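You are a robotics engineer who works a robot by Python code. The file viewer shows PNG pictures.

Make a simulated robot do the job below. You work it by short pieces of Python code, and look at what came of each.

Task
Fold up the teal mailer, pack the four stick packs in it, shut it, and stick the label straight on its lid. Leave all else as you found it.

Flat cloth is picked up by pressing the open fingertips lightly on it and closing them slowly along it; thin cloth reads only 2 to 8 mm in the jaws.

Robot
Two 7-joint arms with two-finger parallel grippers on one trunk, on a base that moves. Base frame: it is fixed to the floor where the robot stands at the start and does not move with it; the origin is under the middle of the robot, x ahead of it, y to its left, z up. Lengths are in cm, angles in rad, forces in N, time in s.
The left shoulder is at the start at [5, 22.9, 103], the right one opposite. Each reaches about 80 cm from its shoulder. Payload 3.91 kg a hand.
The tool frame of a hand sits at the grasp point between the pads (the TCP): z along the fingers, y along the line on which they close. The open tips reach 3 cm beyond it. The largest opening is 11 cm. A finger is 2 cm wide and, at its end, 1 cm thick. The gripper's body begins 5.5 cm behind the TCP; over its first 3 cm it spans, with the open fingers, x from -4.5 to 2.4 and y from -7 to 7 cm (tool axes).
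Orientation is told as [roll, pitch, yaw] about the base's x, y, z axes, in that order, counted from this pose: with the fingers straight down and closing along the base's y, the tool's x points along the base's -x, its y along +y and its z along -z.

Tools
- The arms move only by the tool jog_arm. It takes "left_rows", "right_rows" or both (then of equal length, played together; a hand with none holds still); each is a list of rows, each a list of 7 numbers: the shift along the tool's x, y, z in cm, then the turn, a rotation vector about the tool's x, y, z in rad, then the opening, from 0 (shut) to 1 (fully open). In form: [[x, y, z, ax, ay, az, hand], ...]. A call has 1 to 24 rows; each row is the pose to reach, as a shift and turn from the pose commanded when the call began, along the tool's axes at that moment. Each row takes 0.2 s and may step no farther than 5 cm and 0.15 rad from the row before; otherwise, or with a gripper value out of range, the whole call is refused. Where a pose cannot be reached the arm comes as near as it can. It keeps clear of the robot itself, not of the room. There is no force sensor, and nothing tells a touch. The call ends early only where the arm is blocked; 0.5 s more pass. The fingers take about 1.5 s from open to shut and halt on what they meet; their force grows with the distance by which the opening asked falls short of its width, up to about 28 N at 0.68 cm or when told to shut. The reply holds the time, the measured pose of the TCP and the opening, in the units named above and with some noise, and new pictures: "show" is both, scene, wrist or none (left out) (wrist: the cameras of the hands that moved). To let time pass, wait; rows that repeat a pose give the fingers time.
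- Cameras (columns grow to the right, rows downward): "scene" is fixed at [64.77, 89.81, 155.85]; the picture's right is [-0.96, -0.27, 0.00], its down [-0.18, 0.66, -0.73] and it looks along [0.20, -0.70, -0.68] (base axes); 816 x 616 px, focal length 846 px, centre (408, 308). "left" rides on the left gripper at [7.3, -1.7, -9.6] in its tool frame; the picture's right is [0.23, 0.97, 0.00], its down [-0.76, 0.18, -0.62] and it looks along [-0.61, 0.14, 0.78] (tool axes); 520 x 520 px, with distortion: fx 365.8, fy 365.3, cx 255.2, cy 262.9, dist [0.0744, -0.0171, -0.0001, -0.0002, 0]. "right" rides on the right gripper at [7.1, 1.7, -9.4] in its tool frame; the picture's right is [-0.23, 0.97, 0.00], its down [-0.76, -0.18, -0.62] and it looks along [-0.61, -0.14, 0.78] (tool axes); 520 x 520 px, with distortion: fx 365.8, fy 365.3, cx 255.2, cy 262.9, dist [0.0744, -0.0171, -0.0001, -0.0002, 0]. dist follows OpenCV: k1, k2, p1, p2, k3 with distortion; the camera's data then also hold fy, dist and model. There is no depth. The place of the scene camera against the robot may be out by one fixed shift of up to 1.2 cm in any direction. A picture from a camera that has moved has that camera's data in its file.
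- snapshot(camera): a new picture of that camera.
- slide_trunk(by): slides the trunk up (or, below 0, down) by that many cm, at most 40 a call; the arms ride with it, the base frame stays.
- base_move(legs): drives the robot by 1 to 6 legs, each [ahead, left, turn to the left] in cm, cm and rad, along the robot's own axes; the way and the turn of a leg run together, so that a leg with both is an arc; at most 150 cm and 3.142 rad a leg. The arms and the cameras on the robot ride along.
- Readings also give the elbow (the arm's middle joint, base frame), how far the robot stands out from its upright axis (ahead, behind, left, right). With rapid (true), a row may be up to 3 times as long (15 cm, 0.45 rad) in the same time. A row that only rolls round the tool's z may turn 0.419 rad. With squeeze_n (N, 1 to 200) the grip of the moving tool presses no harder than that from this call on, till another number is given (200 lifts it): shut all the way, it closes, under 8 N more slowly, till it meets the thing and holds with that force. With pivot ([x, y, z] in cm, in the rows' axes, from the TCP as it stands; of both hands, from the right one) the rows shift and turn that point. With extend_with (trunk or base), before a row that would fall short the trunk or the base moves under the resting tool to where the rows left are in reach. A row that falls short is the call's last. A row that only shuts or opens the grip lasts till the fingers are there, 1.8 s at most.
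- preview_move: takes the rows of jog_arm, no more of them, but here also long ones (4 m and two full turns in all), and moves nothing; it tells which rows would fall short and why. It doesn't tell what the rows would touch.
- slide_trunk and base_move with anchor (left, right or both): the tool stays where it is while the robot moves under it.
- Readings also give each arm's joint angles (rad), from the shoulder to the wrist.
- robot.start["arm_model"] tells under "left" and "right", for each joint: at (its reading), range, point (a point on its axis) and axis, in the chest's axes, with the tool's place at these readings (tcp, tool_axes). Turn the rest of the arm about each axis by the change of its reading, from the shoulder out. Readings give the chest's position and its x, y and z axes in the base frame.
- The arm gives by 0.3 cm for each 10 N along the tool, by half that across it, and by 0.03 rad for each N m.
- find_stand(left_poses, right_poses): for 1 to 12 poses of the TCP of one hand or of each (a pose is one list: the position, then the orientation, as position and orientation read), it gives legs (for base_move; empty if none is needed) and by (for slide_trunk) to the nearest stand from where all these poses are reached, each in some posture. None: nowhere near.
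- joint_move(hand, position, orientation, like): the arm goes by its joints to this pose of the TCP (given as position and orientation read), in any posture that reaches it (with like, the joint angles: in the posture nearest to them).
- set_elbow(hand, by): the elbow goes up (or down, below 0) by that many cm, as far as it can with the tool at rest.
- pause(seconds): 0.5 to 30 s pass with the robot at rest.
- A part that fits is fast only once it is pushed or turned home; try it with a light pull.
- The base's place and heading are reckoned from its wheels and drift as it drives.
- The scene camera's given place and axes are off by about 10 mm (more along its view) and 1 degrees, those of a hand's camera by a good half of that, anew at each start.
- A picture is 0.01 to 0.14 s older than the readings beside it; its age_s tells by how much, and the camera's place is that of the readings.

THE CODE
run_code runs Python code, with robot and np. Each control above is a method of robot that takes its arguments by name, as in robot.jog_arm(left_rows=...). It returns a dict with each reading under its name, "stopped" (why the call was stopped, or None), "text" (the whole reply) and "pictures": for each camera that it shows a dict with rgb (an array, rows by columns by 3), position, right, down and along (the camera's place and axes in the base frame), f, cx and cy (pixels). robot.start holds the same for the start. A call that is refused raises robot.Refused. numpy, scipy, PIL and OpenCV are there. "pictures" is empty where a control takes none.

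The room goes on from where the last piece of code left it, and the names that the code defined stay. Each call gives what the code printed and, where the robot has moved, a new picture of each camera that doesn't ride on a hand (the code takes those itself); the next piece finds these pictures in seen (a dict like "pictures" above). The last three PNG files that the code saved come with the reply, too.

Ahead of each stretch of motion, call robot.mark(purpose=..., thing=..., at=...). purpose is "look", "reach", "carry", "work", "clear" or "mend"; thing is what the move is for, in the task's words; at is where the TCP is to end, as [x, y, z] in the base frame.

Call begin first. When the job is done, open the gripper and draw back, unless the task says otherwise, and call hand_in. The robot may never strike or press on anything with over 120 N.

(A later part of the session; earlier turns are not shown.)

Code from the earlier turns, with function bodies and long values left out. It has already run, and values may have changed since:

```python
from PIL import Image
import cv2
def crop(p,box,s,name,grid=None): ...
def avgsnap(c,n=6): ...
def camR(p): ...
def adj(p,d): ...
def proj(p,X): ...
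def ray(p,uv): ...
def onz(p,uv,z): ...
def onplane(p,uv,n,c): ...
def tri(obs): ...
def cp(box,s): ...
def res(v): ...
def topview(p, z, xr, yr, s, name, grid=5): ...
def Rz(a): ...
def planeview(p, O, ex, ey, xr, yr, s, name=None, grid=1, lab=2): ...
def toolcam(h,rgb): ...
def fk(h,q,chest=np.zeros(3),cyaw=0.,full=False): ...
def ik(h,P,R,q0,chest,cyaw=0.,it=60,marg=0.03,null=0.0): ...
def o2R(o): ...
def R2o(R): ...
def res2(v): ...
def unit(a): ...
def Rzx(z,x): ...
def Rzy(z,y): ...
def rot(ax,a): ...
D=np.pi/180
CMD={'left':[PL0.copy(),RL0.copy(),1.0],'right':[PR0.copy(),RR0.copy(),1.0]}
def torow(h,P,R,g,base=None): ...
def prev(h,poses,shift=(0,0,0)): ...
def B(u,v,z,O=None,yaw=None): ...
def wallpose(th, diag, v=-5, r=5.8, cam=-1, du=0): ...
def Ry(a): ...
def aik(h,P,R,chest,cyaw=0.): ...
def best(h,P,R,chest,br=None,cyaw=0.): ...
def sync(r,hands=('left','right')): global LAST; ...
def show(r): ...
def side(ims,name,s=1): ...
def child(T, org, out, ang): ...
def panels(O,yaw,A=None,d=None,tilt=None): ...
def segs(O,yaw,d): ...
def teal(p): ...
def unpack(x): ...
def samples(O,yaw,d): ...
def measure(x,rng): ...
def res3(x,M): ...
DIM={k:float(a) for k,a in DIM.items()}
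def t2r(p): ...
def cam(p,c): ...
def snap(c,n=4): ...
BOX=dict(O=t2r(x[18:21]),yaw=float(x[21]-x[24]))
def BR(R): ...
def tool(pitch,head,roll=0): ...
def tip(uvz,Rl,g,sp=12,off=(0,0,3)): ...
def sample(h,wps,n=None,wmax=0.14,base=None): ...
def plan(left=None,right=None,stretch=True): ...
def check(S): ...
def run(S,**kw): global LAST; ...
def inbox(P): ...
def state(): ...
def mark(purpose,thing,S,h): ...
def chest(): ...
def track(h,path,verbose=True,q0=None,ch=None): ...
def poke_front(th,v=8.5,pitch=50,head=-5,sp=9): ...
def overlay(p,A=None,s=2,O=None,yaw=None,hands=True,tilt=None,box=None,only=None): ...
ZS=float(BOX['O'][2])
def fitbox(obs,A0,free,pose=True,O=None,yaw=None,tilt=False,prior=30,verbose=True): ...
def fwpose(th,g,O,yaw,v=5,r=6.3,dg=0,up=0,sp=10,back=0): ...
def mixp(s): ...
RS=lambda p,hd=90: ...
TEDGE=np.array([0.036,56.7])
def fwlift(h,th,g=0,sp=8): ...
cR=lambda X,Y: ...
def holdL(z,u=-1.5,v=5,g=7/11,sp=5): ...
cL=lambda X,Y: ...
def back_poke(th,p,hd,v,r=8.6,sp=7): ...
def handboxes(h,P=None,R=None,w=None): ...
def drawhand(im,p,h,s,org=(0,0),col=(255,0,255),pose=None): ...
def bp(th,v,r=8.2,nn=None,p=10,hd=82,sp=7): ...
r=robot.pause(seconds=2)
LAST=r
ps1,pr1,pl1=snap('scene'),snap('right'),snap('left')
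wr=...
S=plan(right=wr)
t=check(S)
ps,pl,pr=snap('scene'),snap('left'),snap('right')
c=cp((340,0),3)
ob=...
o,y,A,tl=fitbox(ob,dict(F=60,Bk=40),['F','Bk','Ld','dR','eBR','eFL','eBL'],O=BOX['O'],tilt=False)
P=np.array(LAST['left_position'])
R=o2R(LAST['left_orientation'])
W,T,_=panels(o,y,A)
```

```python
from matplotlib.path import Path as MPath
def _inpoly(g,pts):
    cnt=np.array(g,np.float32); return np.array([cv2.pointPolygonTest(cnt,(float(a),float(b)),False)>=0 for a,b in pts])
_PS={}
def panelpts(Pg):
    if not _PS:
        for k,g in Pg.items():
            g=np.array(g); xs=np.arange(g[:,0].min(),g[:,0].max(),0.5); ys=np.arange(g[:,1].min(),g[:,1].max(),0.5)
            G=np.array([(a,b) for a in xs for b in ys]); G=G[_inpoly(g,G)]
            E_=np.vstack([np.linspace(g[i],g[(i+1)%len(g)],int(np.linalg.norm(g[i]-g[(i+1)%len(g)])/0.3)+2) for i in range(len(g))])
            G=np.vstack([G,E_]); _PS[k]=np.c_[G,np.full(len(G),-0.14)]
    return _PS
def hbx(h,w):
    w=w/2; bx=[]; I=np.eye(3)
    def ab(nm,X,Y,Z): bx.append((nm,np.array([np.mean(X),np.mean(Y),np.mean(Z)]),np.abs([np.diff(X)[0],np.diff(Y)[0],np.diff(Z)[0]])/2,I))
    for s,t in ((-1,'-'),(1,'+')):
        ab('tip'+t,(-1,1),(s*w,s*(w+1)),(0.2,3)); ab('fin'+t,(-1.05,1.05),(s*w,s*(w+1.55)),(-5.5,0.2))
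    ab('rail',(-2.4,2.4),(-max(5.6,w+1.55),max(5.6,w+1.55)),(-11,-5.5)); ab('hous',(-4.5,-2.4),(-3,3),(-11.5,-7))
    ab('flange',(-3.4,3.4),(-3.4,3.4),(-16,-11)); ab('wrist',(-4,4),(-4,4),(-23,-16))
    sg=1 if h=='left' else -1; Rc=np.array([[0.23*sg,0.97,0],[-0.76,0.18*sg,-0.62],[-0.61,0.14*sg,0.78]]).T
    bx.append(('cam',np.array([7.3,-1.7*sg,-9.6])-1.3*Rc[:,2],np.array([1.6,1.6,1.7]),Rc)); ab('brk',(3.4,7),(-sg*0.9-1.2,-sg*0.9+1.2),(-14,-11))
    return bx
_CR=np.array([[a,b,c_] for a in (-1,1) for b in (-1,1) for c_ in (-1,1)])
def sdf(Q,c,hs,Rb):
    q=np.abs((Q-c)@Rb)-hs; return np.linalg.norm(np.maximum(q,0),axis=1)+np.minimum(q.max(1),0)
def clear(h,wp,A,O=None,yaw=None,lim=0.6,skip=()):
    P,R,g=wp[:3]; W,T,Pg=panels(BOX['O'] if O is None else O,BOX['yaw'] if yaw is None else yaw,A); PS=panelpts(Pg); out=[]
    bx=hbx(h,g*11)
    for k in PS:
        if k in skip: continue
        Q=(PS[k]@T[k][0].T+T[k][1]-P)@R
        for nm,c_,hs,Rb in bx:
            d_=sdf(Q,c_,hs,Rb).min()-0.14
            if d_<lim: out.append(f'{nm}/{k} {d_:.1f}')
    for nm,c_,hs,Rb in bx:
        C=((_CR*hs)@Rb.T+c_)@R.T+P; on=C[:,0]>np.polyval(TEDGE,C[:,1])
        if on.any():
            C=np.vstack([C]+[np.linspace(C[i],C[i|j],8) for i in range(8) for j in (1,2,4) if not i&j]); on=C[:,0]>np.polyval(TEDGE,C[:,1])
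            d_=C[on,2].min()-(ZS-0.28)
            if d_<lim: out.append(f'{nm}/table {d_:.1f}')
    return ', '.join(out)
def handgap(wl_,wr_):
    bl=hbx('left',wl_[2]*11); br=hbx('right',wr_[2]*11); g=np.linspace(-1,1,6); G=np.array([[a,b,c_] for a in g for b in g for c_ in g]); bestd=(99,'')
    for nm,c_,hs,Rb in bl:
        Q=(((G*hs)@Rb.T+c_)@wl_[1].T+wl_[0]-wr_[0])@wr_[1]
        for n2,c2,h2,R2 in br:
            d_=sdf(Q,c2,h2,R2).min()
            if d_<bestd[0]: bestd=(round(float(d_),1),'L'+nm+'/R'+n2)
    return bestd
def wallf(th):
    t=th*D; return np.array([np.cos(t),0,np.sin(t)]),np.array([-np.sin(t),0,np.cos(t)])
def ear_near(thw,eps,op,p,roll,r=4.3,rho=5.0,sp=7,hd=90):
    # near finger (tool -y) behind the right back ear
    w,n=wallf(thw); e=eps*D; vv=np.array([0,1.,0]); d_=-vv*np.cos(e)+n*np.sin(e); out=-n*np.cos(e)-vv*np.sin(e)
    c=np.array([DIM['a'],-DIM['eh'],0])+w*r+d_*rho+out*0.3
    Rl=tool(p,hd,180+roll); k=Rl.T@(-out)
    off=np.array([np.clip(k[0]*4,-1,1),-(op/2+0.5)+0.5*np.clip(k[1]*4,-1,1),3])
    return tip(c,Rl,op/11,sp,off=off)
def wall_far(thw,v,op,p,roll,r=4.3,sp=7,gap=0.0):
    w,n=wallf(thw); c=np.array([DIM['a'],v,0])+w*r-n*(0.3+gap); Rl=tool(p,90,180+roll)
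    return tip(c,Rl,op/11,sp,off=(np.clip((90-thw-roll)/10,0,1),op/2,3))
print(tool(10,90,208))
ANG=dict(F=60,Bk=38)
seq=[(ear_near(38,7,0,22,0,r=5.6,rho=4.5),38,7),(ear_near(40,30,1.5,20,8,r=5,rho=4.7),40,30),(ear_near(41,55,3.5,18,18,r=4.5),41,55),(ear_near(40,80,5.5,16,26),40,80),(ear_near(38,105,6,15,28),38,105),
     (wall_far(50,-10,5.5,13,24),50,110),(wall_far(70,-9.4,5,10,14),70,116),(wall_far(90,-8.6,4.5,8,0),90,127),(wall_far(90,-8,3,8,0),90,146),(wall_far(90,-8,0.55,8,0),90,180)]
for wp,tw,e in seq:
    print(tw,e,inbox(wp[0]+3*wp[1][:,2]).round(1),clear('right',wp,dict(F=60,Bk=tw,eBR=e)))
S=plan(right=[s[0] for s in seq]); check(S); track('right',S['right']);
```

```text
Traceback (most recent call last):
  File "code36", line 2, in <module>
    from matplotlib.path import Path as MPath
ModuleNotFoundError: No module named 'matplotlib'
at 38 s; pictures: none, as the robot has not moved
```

```python
def _inpoly(g,pts):
    cnt=np.array(g,np.float32); return np.array([cv2.pointPolygonTest(cnt,(float(a),float(b)),False)>=0 for a,b in pts])
_PS={}
def panelpts(Pg):
    if not _PS:
        for k,g in Pg.items():
            g=np.array(g); xs=np.arange(g[:,0].min(),g[:,0].max(),0.5); ys=np.arange(g[:,1].min(),g[:,1].max(),0.5)
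            G=np.array([(a,b) for a in xs for b in ys]); G=G[_inpoly(g,G)]
            E_=np.vstack([np.linspace(g[i],g[(i+1)%len(g)],int(np.linalg.norm(g[i]-g[(i+1)%len(g)])/0.3)+2) for i in range(len(g))])
            G=np.vstack([G,E_]); _PS[k]=np.c_[G,np.full(len(G),-0.14)]
    return _PS
def hbx(h,w):
    w=w/2; bx=[]; I=np.eye(3)
    def ab(nm,X,Y,Z): bx.append((nm,np.array([np.mean(X),np.mean(Y),np.mean(Z)]),np.abs([np.diff(X)[0],np.diff(Y)[0],np.diff(Z)[0]])/2,I))
    for s,t in ((-1,'-'),(1,'+')):
        ab('tip'+t,(-1,1),(s*w,s*(w+1)),(0.2,3)); ab('fin'+t,(-1.05,1.05),(s*w,s*(w+1.55)),(-5.5,0.2))
    ab('rail',(-2.4,2.4),(-max(5.6,w+1.55),max(5.6,w+1.55)),(-11,-5.5)); ab('hous',(-4.5,-2.4),(-3,3),(-11.5,-7))
    ab('flange',(-3.4,3.4),(-3.4,3.4),(-16,-11)); ab('wrist',(-4,4),(-4,4),(-23,-16))
    sg=1 if h=='left' else -1; Rc=np.array([[0.23*sg,0.97,0],[-0.76,0.18*sg,-0.62],[-0.61,0.14*sg,0.78]]).T
    bx.append(('cam',np.array([7.3,-1.7*sg,-9.6])-1.3*Rc[:,2],np.array([1.6,1.6,1.7]),Rc)); ab('brk',(3.4,7),(-sg*0.9-1.2,-sg*0.9+1.2),(-14,-11))
    return bx
_CR=np.array([[a,b,c_] for a in (-1,1) for b in (-1,1) for c_ in (-1,1)])
def sdf(Q,c,hs,Rb):
    q=np.abs((Q-c)@Rb)-hs; return np.linalg.norm(np.maximum(q,0),axis=1)+np.minimum(q.max(1),0)
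def clear(h,wp,A,O=None,yaw=None,lim=0.6,skip=()):
    P,R,g=wp[:3]; W,T,Pg=panels(BOX['O'] if O is None else O,BOX['yaw'] if yaw is None else yaw,A); PS=panelpts(Pg); out=[]
    bx=hbx(h,g*11)
    for k in PS:
        if k in skip: continue
        Q=(PS[k]@T[k][0].T+T[k][1]-P)@R
        for nm,c_,hs,Rb in bx:
            d_=sdf(Q,c_,hs,Rb).min()-0.14
            if d_<lim: out.append(f'{nm}/{k} {d_:.1f}')
    for nm,c_,hs,Rb in bx:
        C=((_CR*hs)@Rb.T+c_)@R.T+P; on=C[:,0]>np.polyval(TEDGE,C[:,1])
        if on.any():
            C=np.vstack([C]+[np.linspace(C[i],C[i|j],8) for i in range(8) for j in (1,2,4) if not i&j]); on=C[:,0]>np.polyval(TEDGE,C[:,1])
            d_=C[on,2].min()-(ZS-0.28)
            if d_<lim: out.append(f'{nm}/table {d_:.1f}')
    return ', '.join(out)
def handgap(wl_,wr_):
    bl=hbx('left',wl_[2]*11); br=hbx('right',wr_[2]*11); g=np.linspace(-1,1,6); G=np.array([[a,b,c_] for a in g for b in g for c_ in g]); bestd=(99,'')
    for nm,c_,hs,Rb in bl:
        Q=(((G*hs)@Rb.T+c_)@wl_[1].T+wl_[0]-wr_[0])@wr_[1]
        for n2,c2,h2,R2 in br:
            d_=sdf(Q,c2,h2,R2).min()
            if d_<bestd[0]: bestd=(round(float(d_),1),'L'+nm+'/R'+n2)
    return bestd
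def wallf(th):
    t=th*D; return np.array([np.cos(t),0,np.sin(t)]),np.array([-np.sin(t),0,np.cos(t)])
def ear_near(thw,eps,op,p,roll,r=4.3,rho=5.0,sp=7,hd=90):
    # near finger (tool -y) behind the right back ear
    w,n=wallf(thw); e=eps*D; vv=np.array([0,1.,0]); d_=-vv*np.cos(e)+n*np.sin(e); out=-n*np.cos(e)-vv*np.sin(e)
    c=np.array([DIM['a'],-DIM['eh'],0])+w*r+d_*rho+out*0.3
    Rl=tool(p,hd,180+roll); k=Rl.T@(-out)
    off=np.array([np.clip(k[0]*4,-1,1),-(op/2+0.5)+0.5*np.clip(k[1]*4,-1,1),3])
    return tip(c,Rl,op/11,sp,off=off)
def wall_far(thw,v,op,p,roll,r=4.3,sp=7,gap=0.0):
    w,n=wallf(thw); c=np.array([DIM['a'],v,0])+w*r-n*(0.3+gap); Rl=tool(p,90,180+roll)
    return tip(c,Rl,op/11,sp,off=(np.clip((90-thw-roll)/10,0,1),op/2,3))
print(tool(10,90,208))
ANG=dict(F=60,Bk=38)
seq=[(ear_near(38,7,0,22,0,r=5.6,rho=4.5),38,7),(ear_near(40,30,1.5,20,8,r=5,rho=4.7),40,30),(ear_near(41,55,3.5,18,18,r=4.5),41,55),(ear_near(40,80,5.5,16,26),40,80),(ear_near(38,105,6,15,28),38,105),
     (wall_far(50,-10,5.5,13,24),50,110),(wall_far(70,-9.4,5,10,14),70,116),(wall_far(90,-8.6,4.5,8,0),90,127),(wall_far(90,-8,3,8,0),90,146),(wall_far(90,-8,0.55,8,0),90,180)]
for wp,tw,e in seq:
    print(tw,e,inbox(wp[0]+3*wp[1][:,2]).round(1),clear('right',wp,dict(F=60,Bk=tw,eBR=e)))
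S=plan(right=[s[0] for s in seq]); check(S); track('right',S['right']);
```

```text
[[ 0.469  0.883  0.   ]
 [ 0.153 -0.082  0.985]
 [ 0.87  -0.462 -0.174]]
38 7 [ 13.  -16.6   2.7] tip-/eBR -0.3, fin-/eBR -0.1, tip+/eBR 0.4
40 30 [ 11.8 -16.4   3.7] tip-/eBR 0.2, fin-/eBR 0.4
41 55 [ 10.8 -15.4   4.2] tip-/eBR 0.1
40 80 [ 10.8 -13.6   4.1] tip-/eBR 0.0
38 105 [ 10.7 -11.3   4.6] tip+/Bk 0.2, tip-/eBR -0.1, tip+/eBR 0.3
50 110 [  7.8 -10.    3.3] tip+/Bk -0.2, tip-/eBR -0.5, tip+/eBR -0.1
70 116 [ 6.9 -9.4  4. ] tip+/Bk -0.2, fin+/Bk 0.1, tip-/eBR -0.4, tip+/eBR 0.0, fin+/eBR 0.1
90 127 [ 5.7 -8.6  4.3] tip+/Bk 0.0, fin+/Bk 0.0, tip-/eBR -0.2, tip+/eBR 0.4, fin+/eBR 0.2
90 146 [ 6.5 -8.   4.3] tip+/Bk 0.0, fin+/Bk 0.0, tip-/eBR -0.1, fin+/eBR 0.3, cam/dR 0.2
90 180 [ 7.7 -8.   4.3] tip-/Bk 0.2, fin-/Bk 0.2, tip+/Bk 0.0, fin+/Bk 0.0, tip-/eBR -0.0, fin-/eBR -0.0, tip+/eBR 0.3, fin+/eBR 0.3, cam/dR 0.2
16 rows; every row is in reach
right min margin 0.28 at row 2/16 [ 1.11  0.36 -1.29  0.32 -0.62  1.52 -1.9 ] max step 0.21 end [ 0.95  0.52 -1.3   0.87 -0.39  1.22 -1.93] psi 1.4
at 38 s; pictures: scene
```

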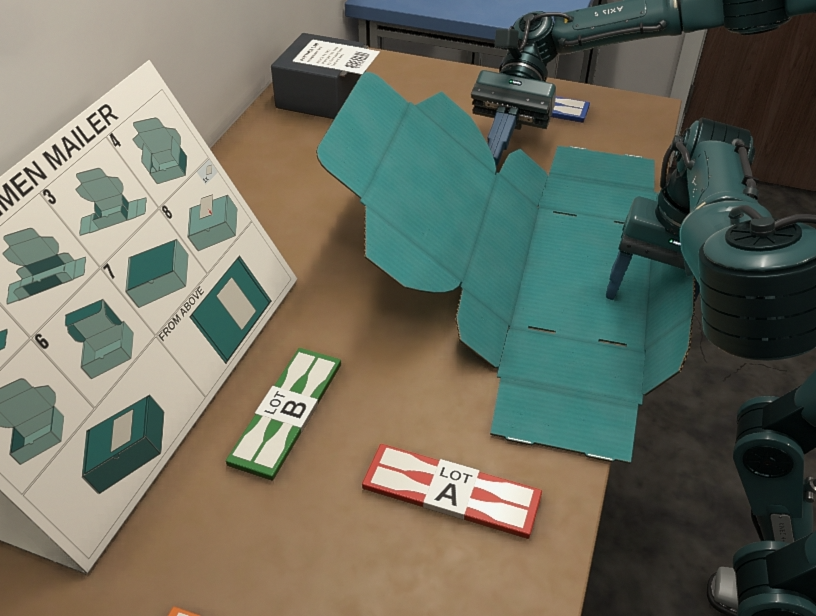

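```python
seq=[(tip((14.4,-16.3,1.9),tool(22,84,180),0,6),38,7),(tip((12.9,-16.5,2.0),tool(21,85,180),0,6),38,7),(ear_near(40,30,1.5,20,8,r=5,rho=4.7,hd=86),40,30),(ear_near(41,55,3.8,18,17,r=4.5,hd=88),41,55),
     (ear_near(40,80,6.3,16,24),40,80),(ear_near(38,100,7,15,26),38,100)]
for wp,tw,e in seq:
    print(tw,e,inbox(wp[0]+3*wp[1][:,2]).round(1),clear('right',wp,dict(F=60,Bk=tw,eBR=e)))
S=plan(right=[s[0] for s in seq]); t=check(S); assert 'every row' in t
mark('work','teal mailer: fold the right back ear',S,'right'); run(S)
def look(A,box=(340,0,760,470),s=3,hands=True):
    global ps,pl,pr
    ps,pl,pr=snap('scene'),snap('left'),snap('right')
    im=Image.fromarray(ps['rgb']).crop(box); im=im.resize((im.width*s,im.height*s),Image.BICUBIC)
    overlay(ps,A,s=s,box=box,hands=hands).save('a.png'); side([overlay(pl,A,hands=hands),overlay(pr,A,hands=hands)],'b.png',0.8)
look(dict(F=60,Bk=38,eBR=100))
```

```text
38 7 [ 14.4 -16.3   1.9] fin-/eBR 0.4
38 7 [ 12.9 -16.5   2. ] tip-/eBR 0.1, fin-/eBR -0.4, fin+/eBR 0.6
40 30 [ 11.7 -16.5   3.7] tip-/eBR 0.2, fin-/eBR 0.3
41 55 [ 11.  -15.5   4.2] tip-/eBR 0.1
40 80 [ 11.2 -13.6   4. ] tip-/eBR 0.0
38 100 [ 11.3 -11.8   4.4] tip-/eBR -0.0
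9 rows; every row is in reach
left tip(box) [-7.24  3.63 -0.42] err [0.5  0.1  1.02] [-0.    -0.04   0.006] w 7.11 q [ 1.36  0.41 -1.8   1.92  1.15 -1.34 -0.01]
right tip(box) [ 11.31 -11.68   4.35] err [ 0.04  0.09 -0.02] [ 0.002 -0.003 -0.   ] w 6.99 q [ 1.03  0.44 -1.25  0.6  -0.55  1.37 -1.44]
t 40.6 chest [18.09, 6.92, 121.43]
at 41 s; pictures: scene, a.png, b.png
```

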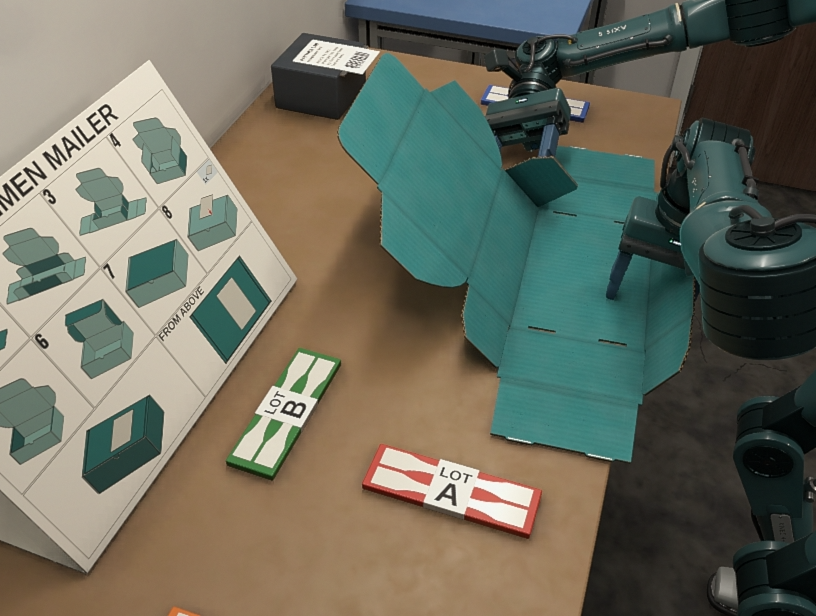

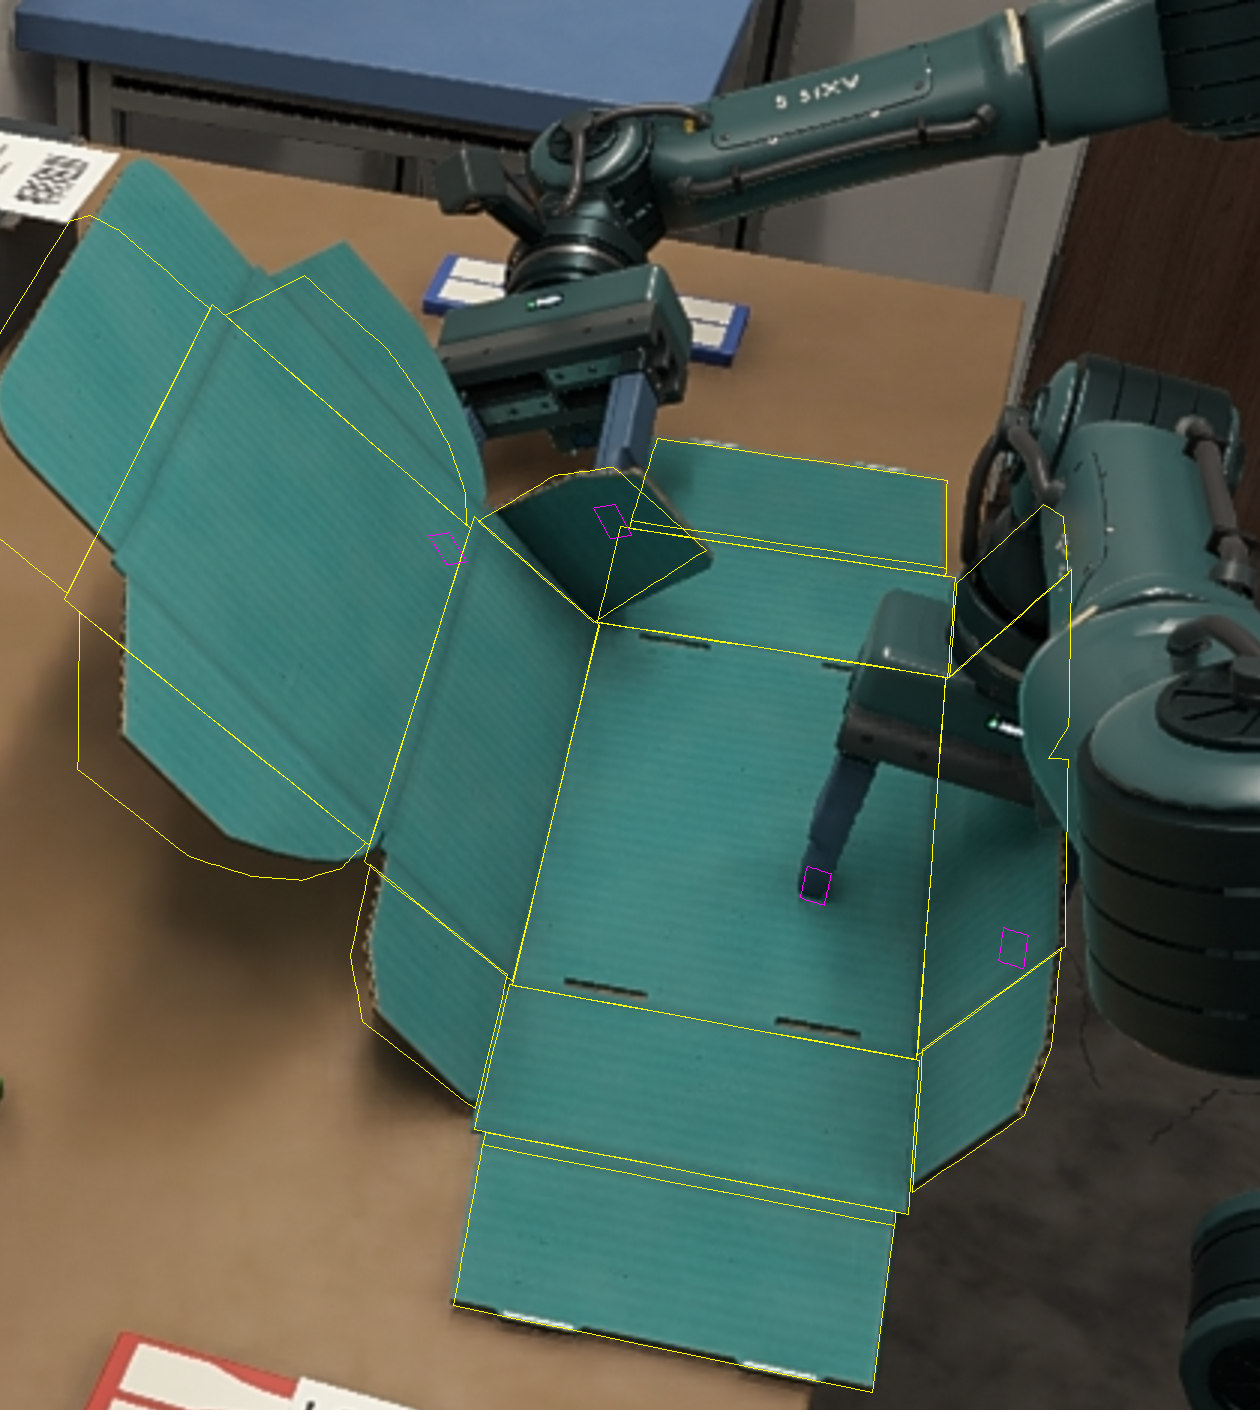

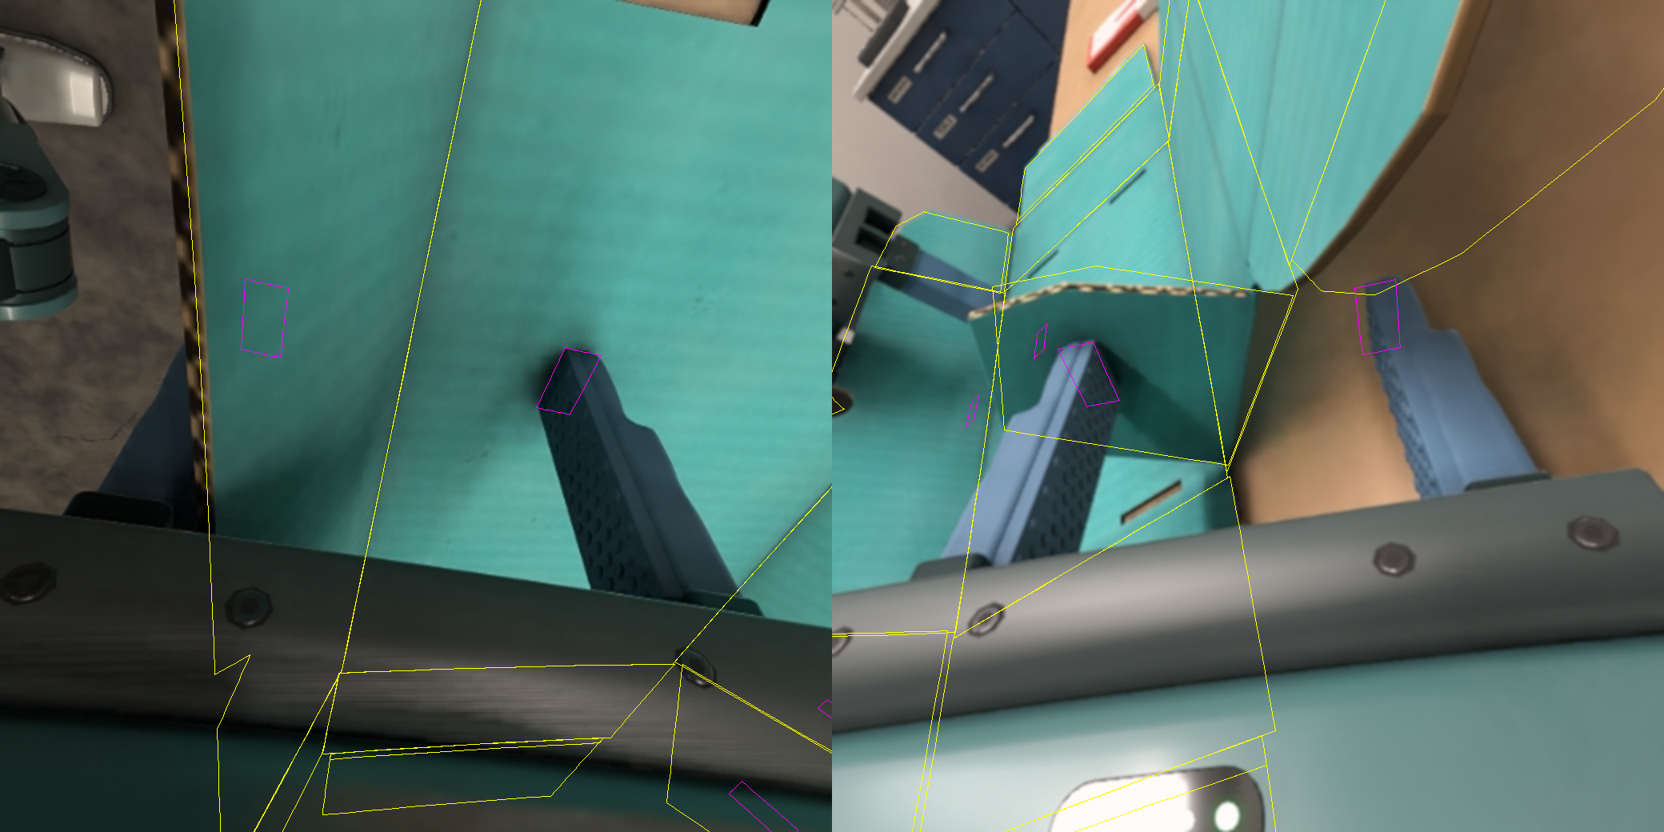

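```python
seq=[wall_far(48,-10.2,6,14,24,gap=0.5),wall_far(60,-9.7,5.2,12,19),wall_far(75,-9.2,4.8,10,10),wall_far(89,-8.6,4.4,8,0),wall_far(90,-8,3.2,8,0,sp=3),wall_far(90,-8,0.55,8,0,sp=2)]
S=plan(right=seq); e=S['right'][-1]; S['right'][-1]=(e[0],e[1],0.03); S['right'].append((e[0],e[1],0.0))
t=check(S); assert 'every row' in t
mark('work','teal mailer: hold the back wall upright with its ear',S,'right'); run(S)
look(dict(F=60,Bk=90,eBR=180))
```

```text
12 rows; every row is in reach
left tip(box) [-7.38  3.66 -0.47] err [0.35 0.12 0.97] [ 0.003 -0.04   0.008] w 7.12 q [ 1.36  0.41 -1.81  1.92  1.14 -1.34 -0.01]
right tip(box) [ 7.63 -8.02  4.23] err [-0.04 -0.02 -0.08] [0.002 0.006 0.015] w 0.68 q [ 0.89  0.49 -1.17  0.85 -0.52  1.26 -1.88]
t 43.5 chest [18.08, 6.91, 121.47]
at 44 s; pictures: scene, a.png, b.png
```

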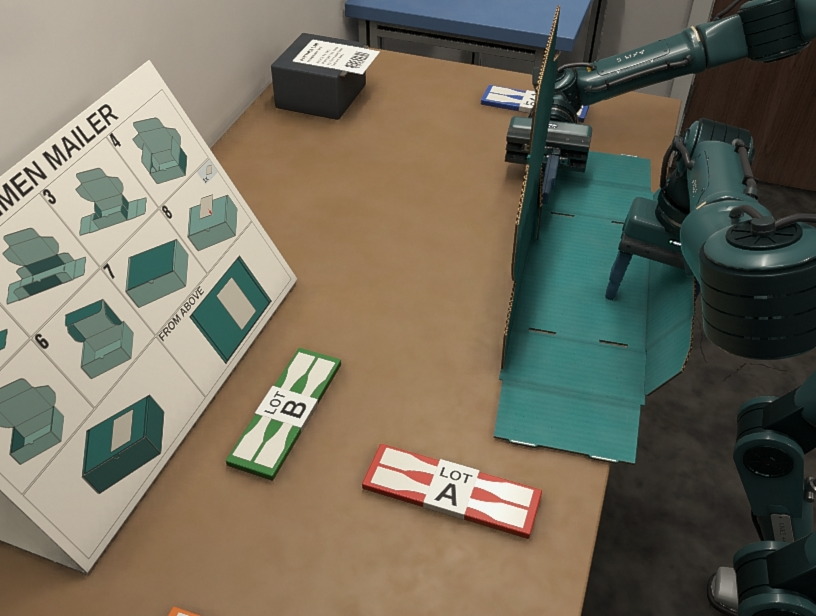

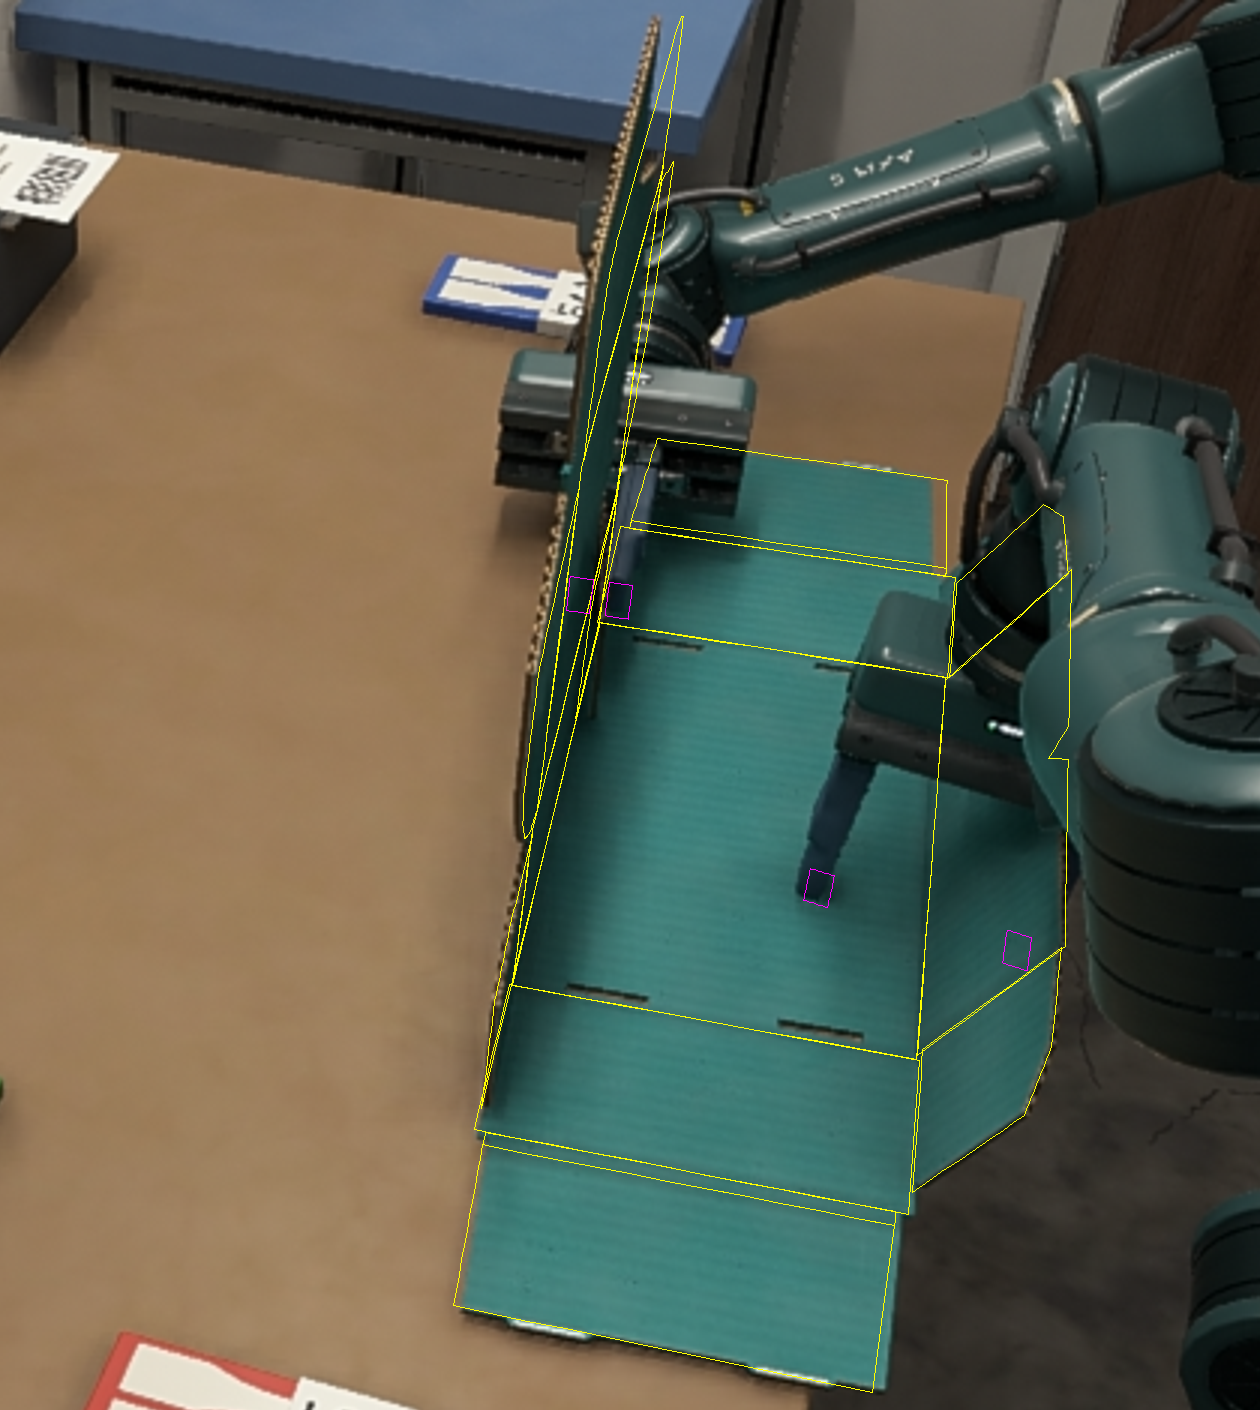

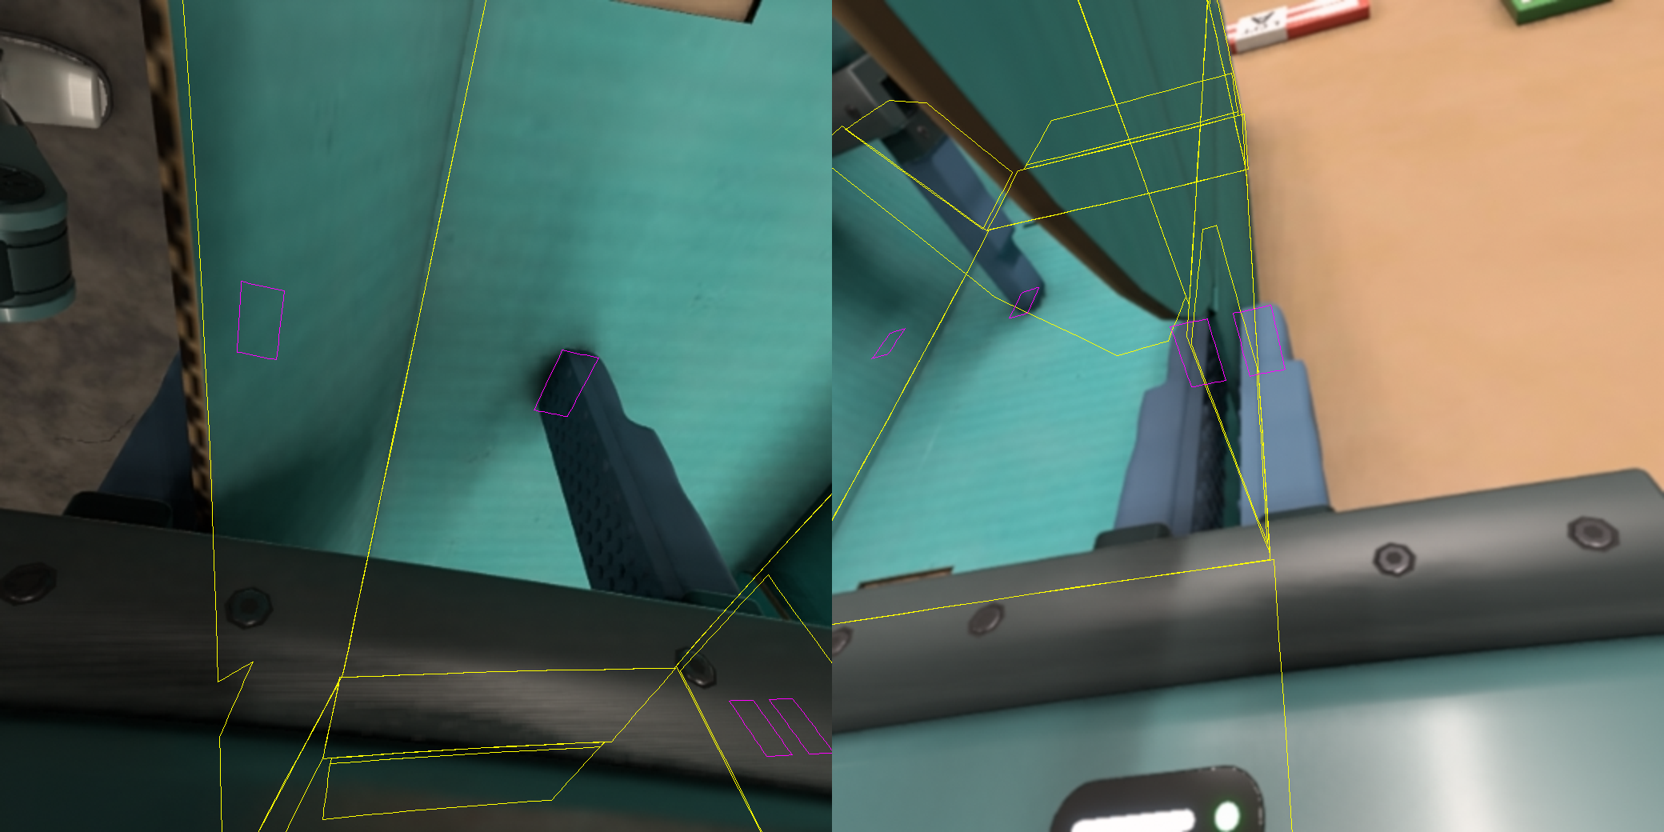

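```python
def poke(c,nout,Rl,g=0,sp=7,y0=0.0,hy=None,gap=0.0):
    """closed tip (or one finger at y0) touching the plane through c with outer normal nout"""
    k=Rl.T@(-np.array(nout,float)); hy=1.0 if hy is None else hy
    sup=abs(k[0])*1.0+abs(k[1])*(hy-0.35)+0.35*(np.hypot(k[1],k[2])-max(k[2],0))
    return tip(np.array(c)+np.array(nout)*(sup+gap),Rl,g,sp,off=(0,y0,3.08))
def fw_poke(th,v=-3,r=6.0,p=52,gap=0.0,sp=8):
    t=th*D; w=np.array([-np.cos(t),0,np.sin(t)]); nout=np.array([-np.sin(t),0,-np.cos(t)])
    return poke(np.array([-DIM['a'],v,0])+w*r+0.28*nout,nout,tool(p,0,90),0,sp,gap=gap)
print(tool(52,0,90))
c0=CMD['left']; A=dict(F=58,Bk=89,eBR=178)
wl=[(c0[0]+[-0.6,0,4],c0[1],c0[2],10),tip((-9,2.5,8.5),tool(80,0,90),0.55,14),tip((-13.3,-0.5,8.6),tool(66,0,90),0.05,12),tip((-14.3,-2.5,6.4),tool(58,0,90),0,10),fw_poke(58,gap=0.8,p=58,sp=6)]
S=plan(wl); t=check(S); track('left',S['left'])
for s_ in S['left']: print(inbox(s_[0]+3*s_[1][:,2]).round(1),round(s_[2]*11,1),clear('left',s_,A))
S3=plan(wl+[fw_poke(t,p=58) for t in range(60,181,15)]); check(S3); track('left',S3['left'])
print(clear('left',S3['left'][-1],dict(F=180,Bk=89,eBR=178)),handgap(S3['left'][-1],CMD['right']))
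```

```text
[[-0.     0.788  0.616]
 [ 1.     0.     0.   ]
 [-0.     0.616 -0.788]]
13 rows; every row is in reach
left min margin 0.25 at row 11/13 [ 1.41  0.06 -1.87  2.19  0.81 -1.76  0.62] max step 0.10 end [ 1.38  0.07 -1.9   2.13  0.76 -1.71  0.59] psi 1.6
[-8.1  3.6  0.4] 7.0 fin-/F 0.1
[-8.4  3.6  2.2] 7.0 fin-/F 0.2
[-8.6  3.2  4.6] 6.7 tip-/F 0.1, fin-/F 0.5
[-8.9  2.7  7.2] 6.3 tip-/F 0.1
[-9.5  2.1  8.5] 5.4 
[-10.6   1.4   8.5] 4.0 
[-11.6   0.7   8.5] 2.7 
[-12.7  -0.1   8.6] 1.3 
[-13.5  -1.    8.1] 0.4 
[-14.1  -2.1   6.9] 0.1 
[-13.9  -2.6   5.9] 0.0 
[-13.3  -2.8   5. ] 0.0 
[-12.7  -3.    4.1] 0.0 
21 rows; every row is in reach
left min margin 0.24 at row 10/21 [ 1.41  0.06 -1.86  2.2   0.81 -1.76  0.63] max step 0.11 end [ 1.32  0.18 -1.84  1.82  0.69 -1.46  0.27] psi 1.6
tip-/fl 0.2, tip-/F -0.0, tip+/F 0.5, tip-/table 0.5 (8.9, 'Ltip+/Rtip-')
at 44 s; pictures: scene
```

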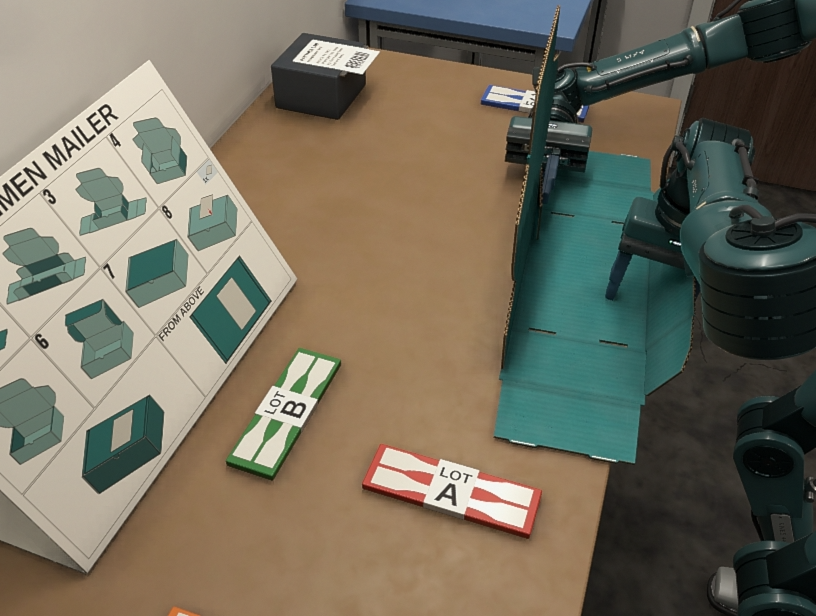

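```python
wl=[(c0[0]+[-1.0,0,4],c0[1],0.55,10),tip((-10.6,2.8,8.8),tool(80,0,90),0.25,12),tip((-14,0,9),tool(66,0,90),0.0,9),tip((-14.8,-2.3,6.6),tool(58,0,90),0,8),fw_poke(58,gap=0.9,p=58,sp=6)]
S=plan(wl); t=check(S); assert 'every row' in t
mark('reach','teal mailer: front wall',S,'left'); run(S)
look(dict(F=58,Bk=89,eBR=178))
```

```text
13 rows; every row is in reach
left tip(box) [-12.62  -2.77   4.03] err [0.15 0.23 0.04] [ 0.003  0.005 -0.001] w 0.0 q [ 1.45  0.05 -1.94  2.14  0.81 -1.66  0.64]
right tip(box) [ 7.9  -7.97  4.16] err [ 0.18  0.04 -0.16] [ 0.005  0.005 -0.   ] w 0.64 q [ 0.89  0.5  -1.16  0.87 -0.52  1.24 -1.87]
t 46.7 chest [18.27, 6.99, 121.28]
at 47 s; pictures: scene, a.png, b.png
```

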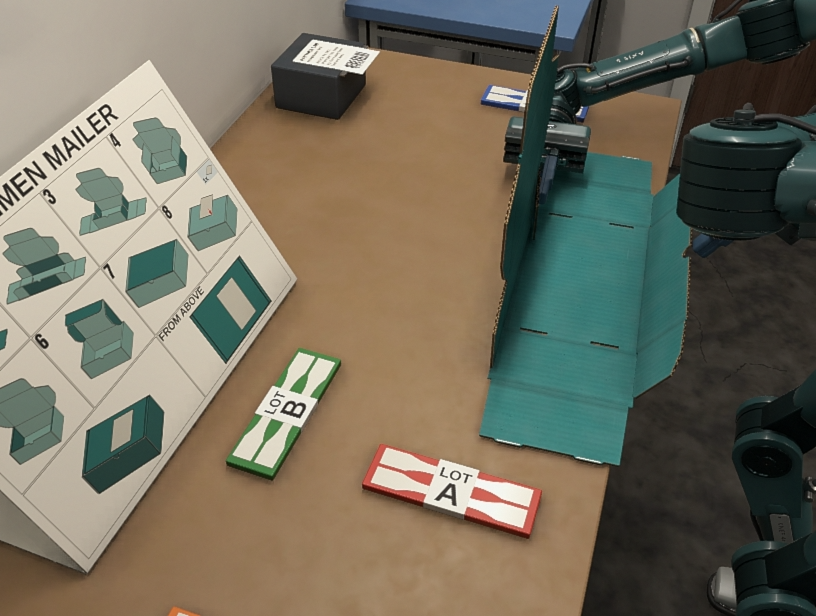

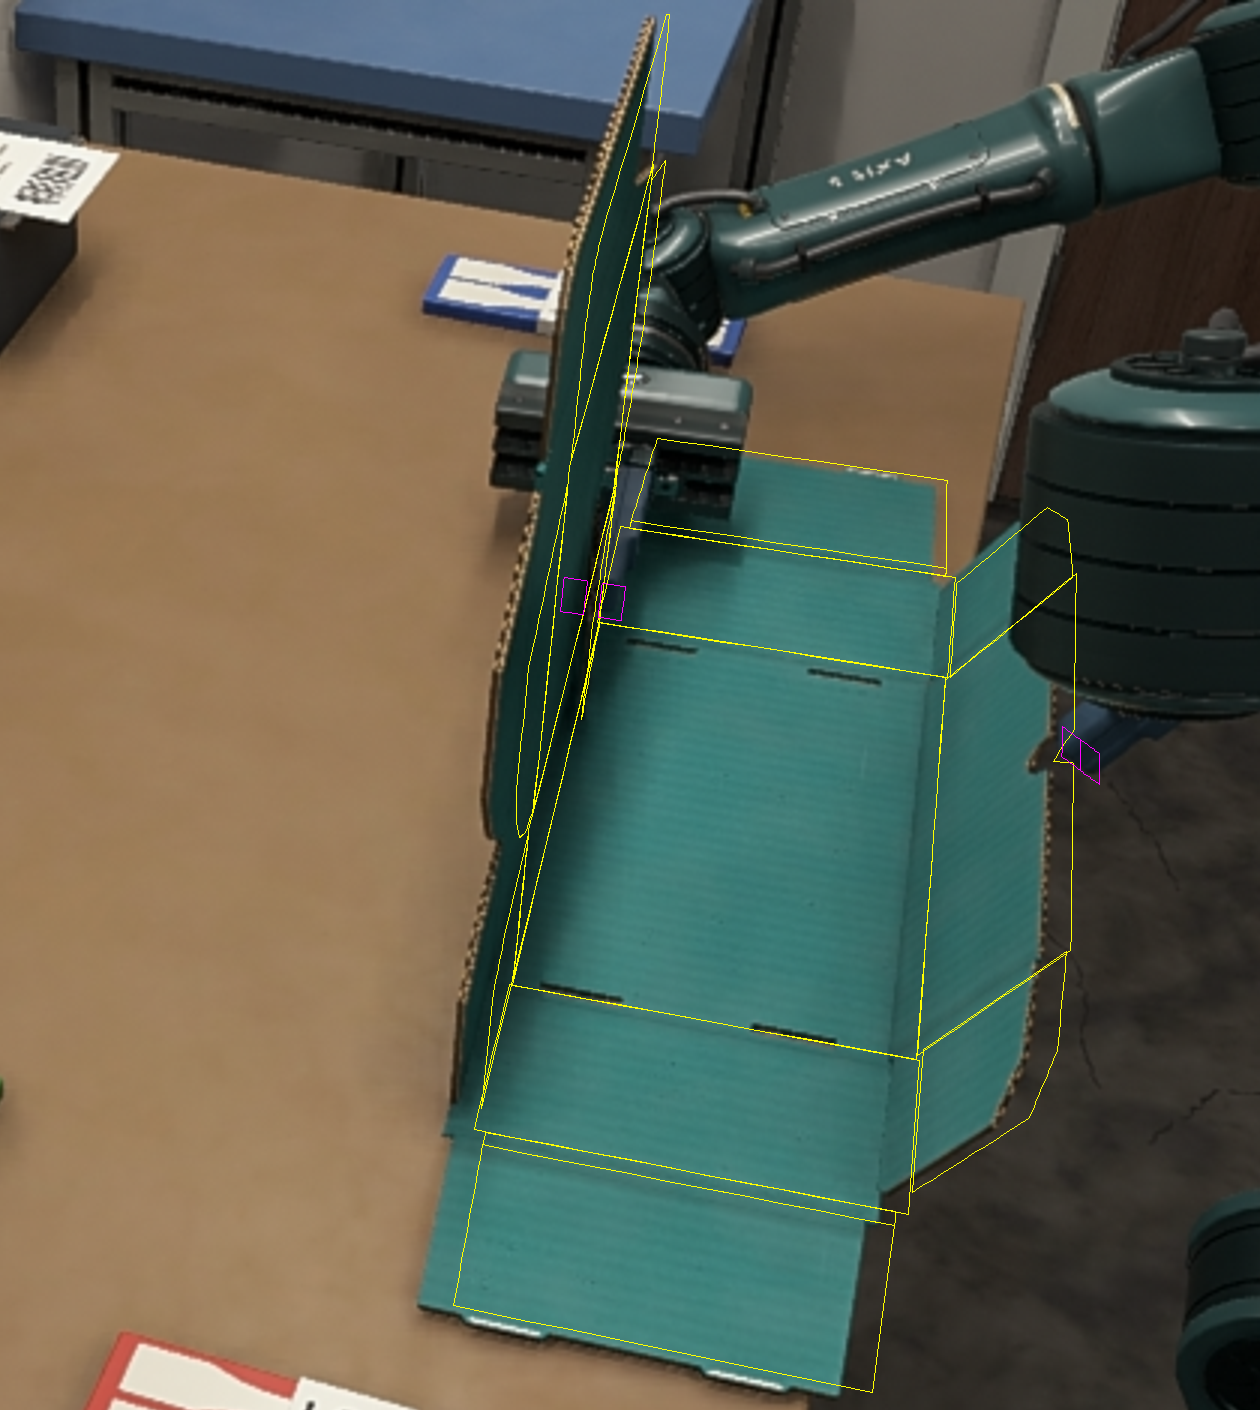

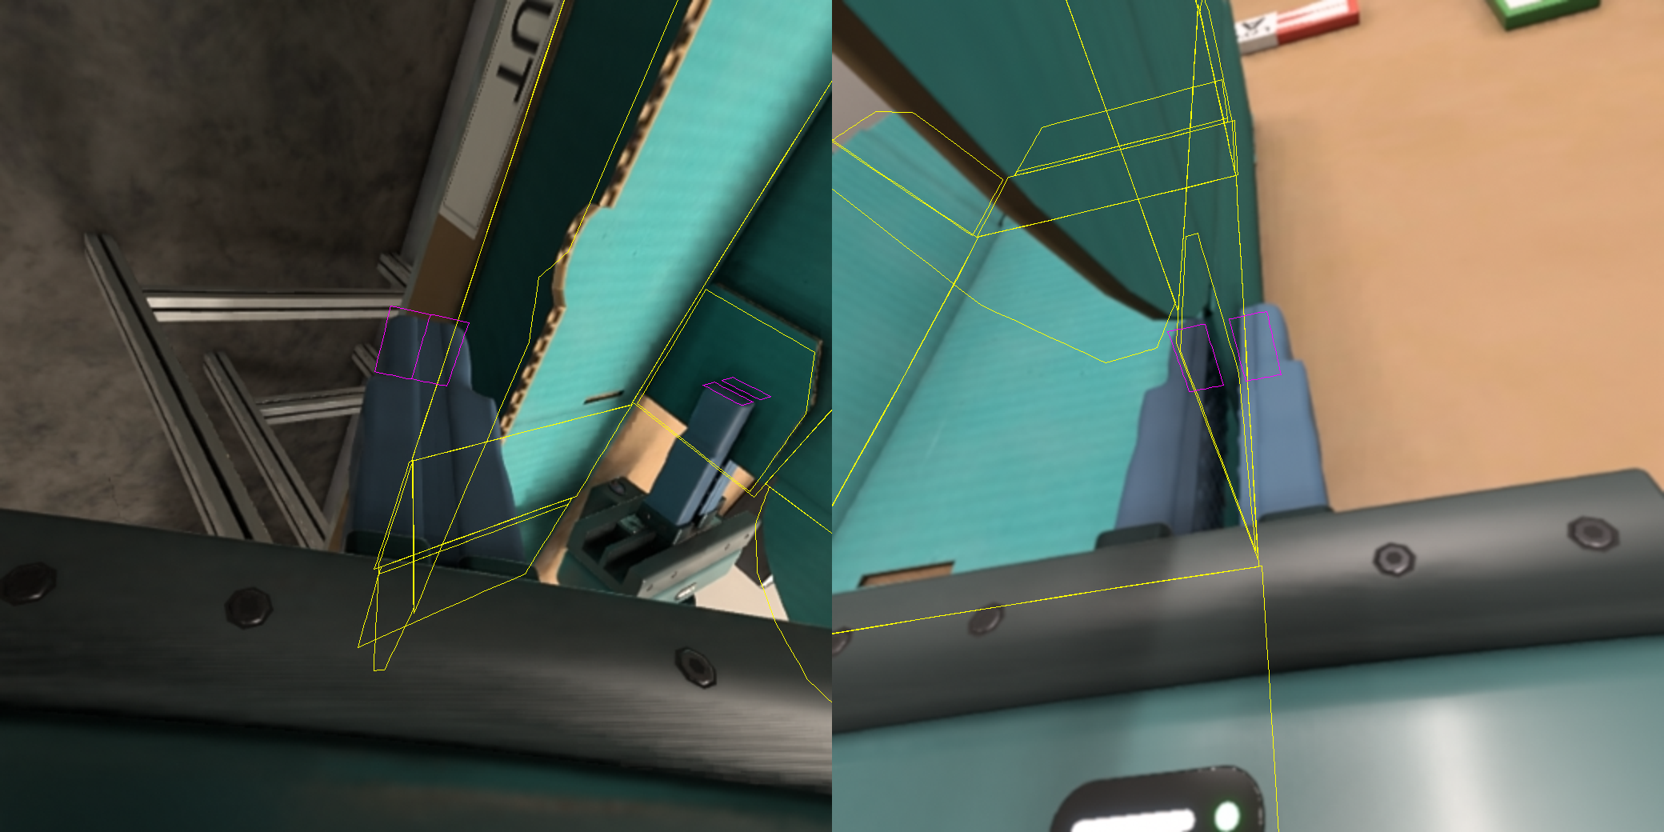

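```python
c=cp((340,0),3)
ob=[(ps,'iL',1,c(418,1304)),(ps,'iL',2,c(839,1392)),(ps,'iR',1,c(934,485)),(ps,'fl',(4.1,11.45),c(581,993)),(ps,'fl',(-4.1,11.45),c(794,1034)),(ps,'fl',(4.1,-11.45),c(662,646)),(ps,'fl',(-4.1,-11.45),c(844,677)),
    (ps,'eFL',2,c(993,1124)),(ps,'F',[1,5],c(1042,850)),(pl,'F',[1,5],cL(706,10)),(pl,'F',[1,5],cL(520,410)),(ps,'Tk',[3,4],c(622,120))]
o,y,A,tl=fitbox(ob,dict(F=60,Bk=88),['F','Bk'])
BOX['O'],BOX['yaw']=o,y; ANG=dict(A)
wl=[fw_poke(t,p=58,sp=8) for t in range(62,171,12)]+[fw_poke(177,p=58,sp=4)]
S=plan(wl); t=check(S); assert 'every row' in t
mark('work','teal mailer: crease the front wall flat',S,'left'); run(S)
look(dict(F=177,Bk=88,eBR=178))
```

```text
O [64.73  8.29 86.24] yaw 0.021 {'F': 57.5, 'Bk': 89.8} tilt [ 0. -0.] res [0.4 1.7 0.6 0.4 0.3 0.8 0.6 1.4 1.7 0.9 0.4 0. ]
10 rows; every row is in reach
left tip(box) [-2.28 -3.11  3.03] err [-0.55 -0.1   1.98] [-0.007 -0.022 -0.006] w 0.0 q [ 1.48  0.17 -1.93  1.87  0.78 -1.39  0.34]
right tip(box) [ 7.66 -8.64  4.11] err [ 0.63 -0.33 -0.15] [-0.013 -0.026 -0.03 ] w 0.75 q [ 0.89  0.51 -1.16  0.87 -0.53  1.22 -1.9 ]
t 49.2 chest [17.93, 7.09, 121.4]
at 50 s; pictures: scene, a.png, b.png
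```

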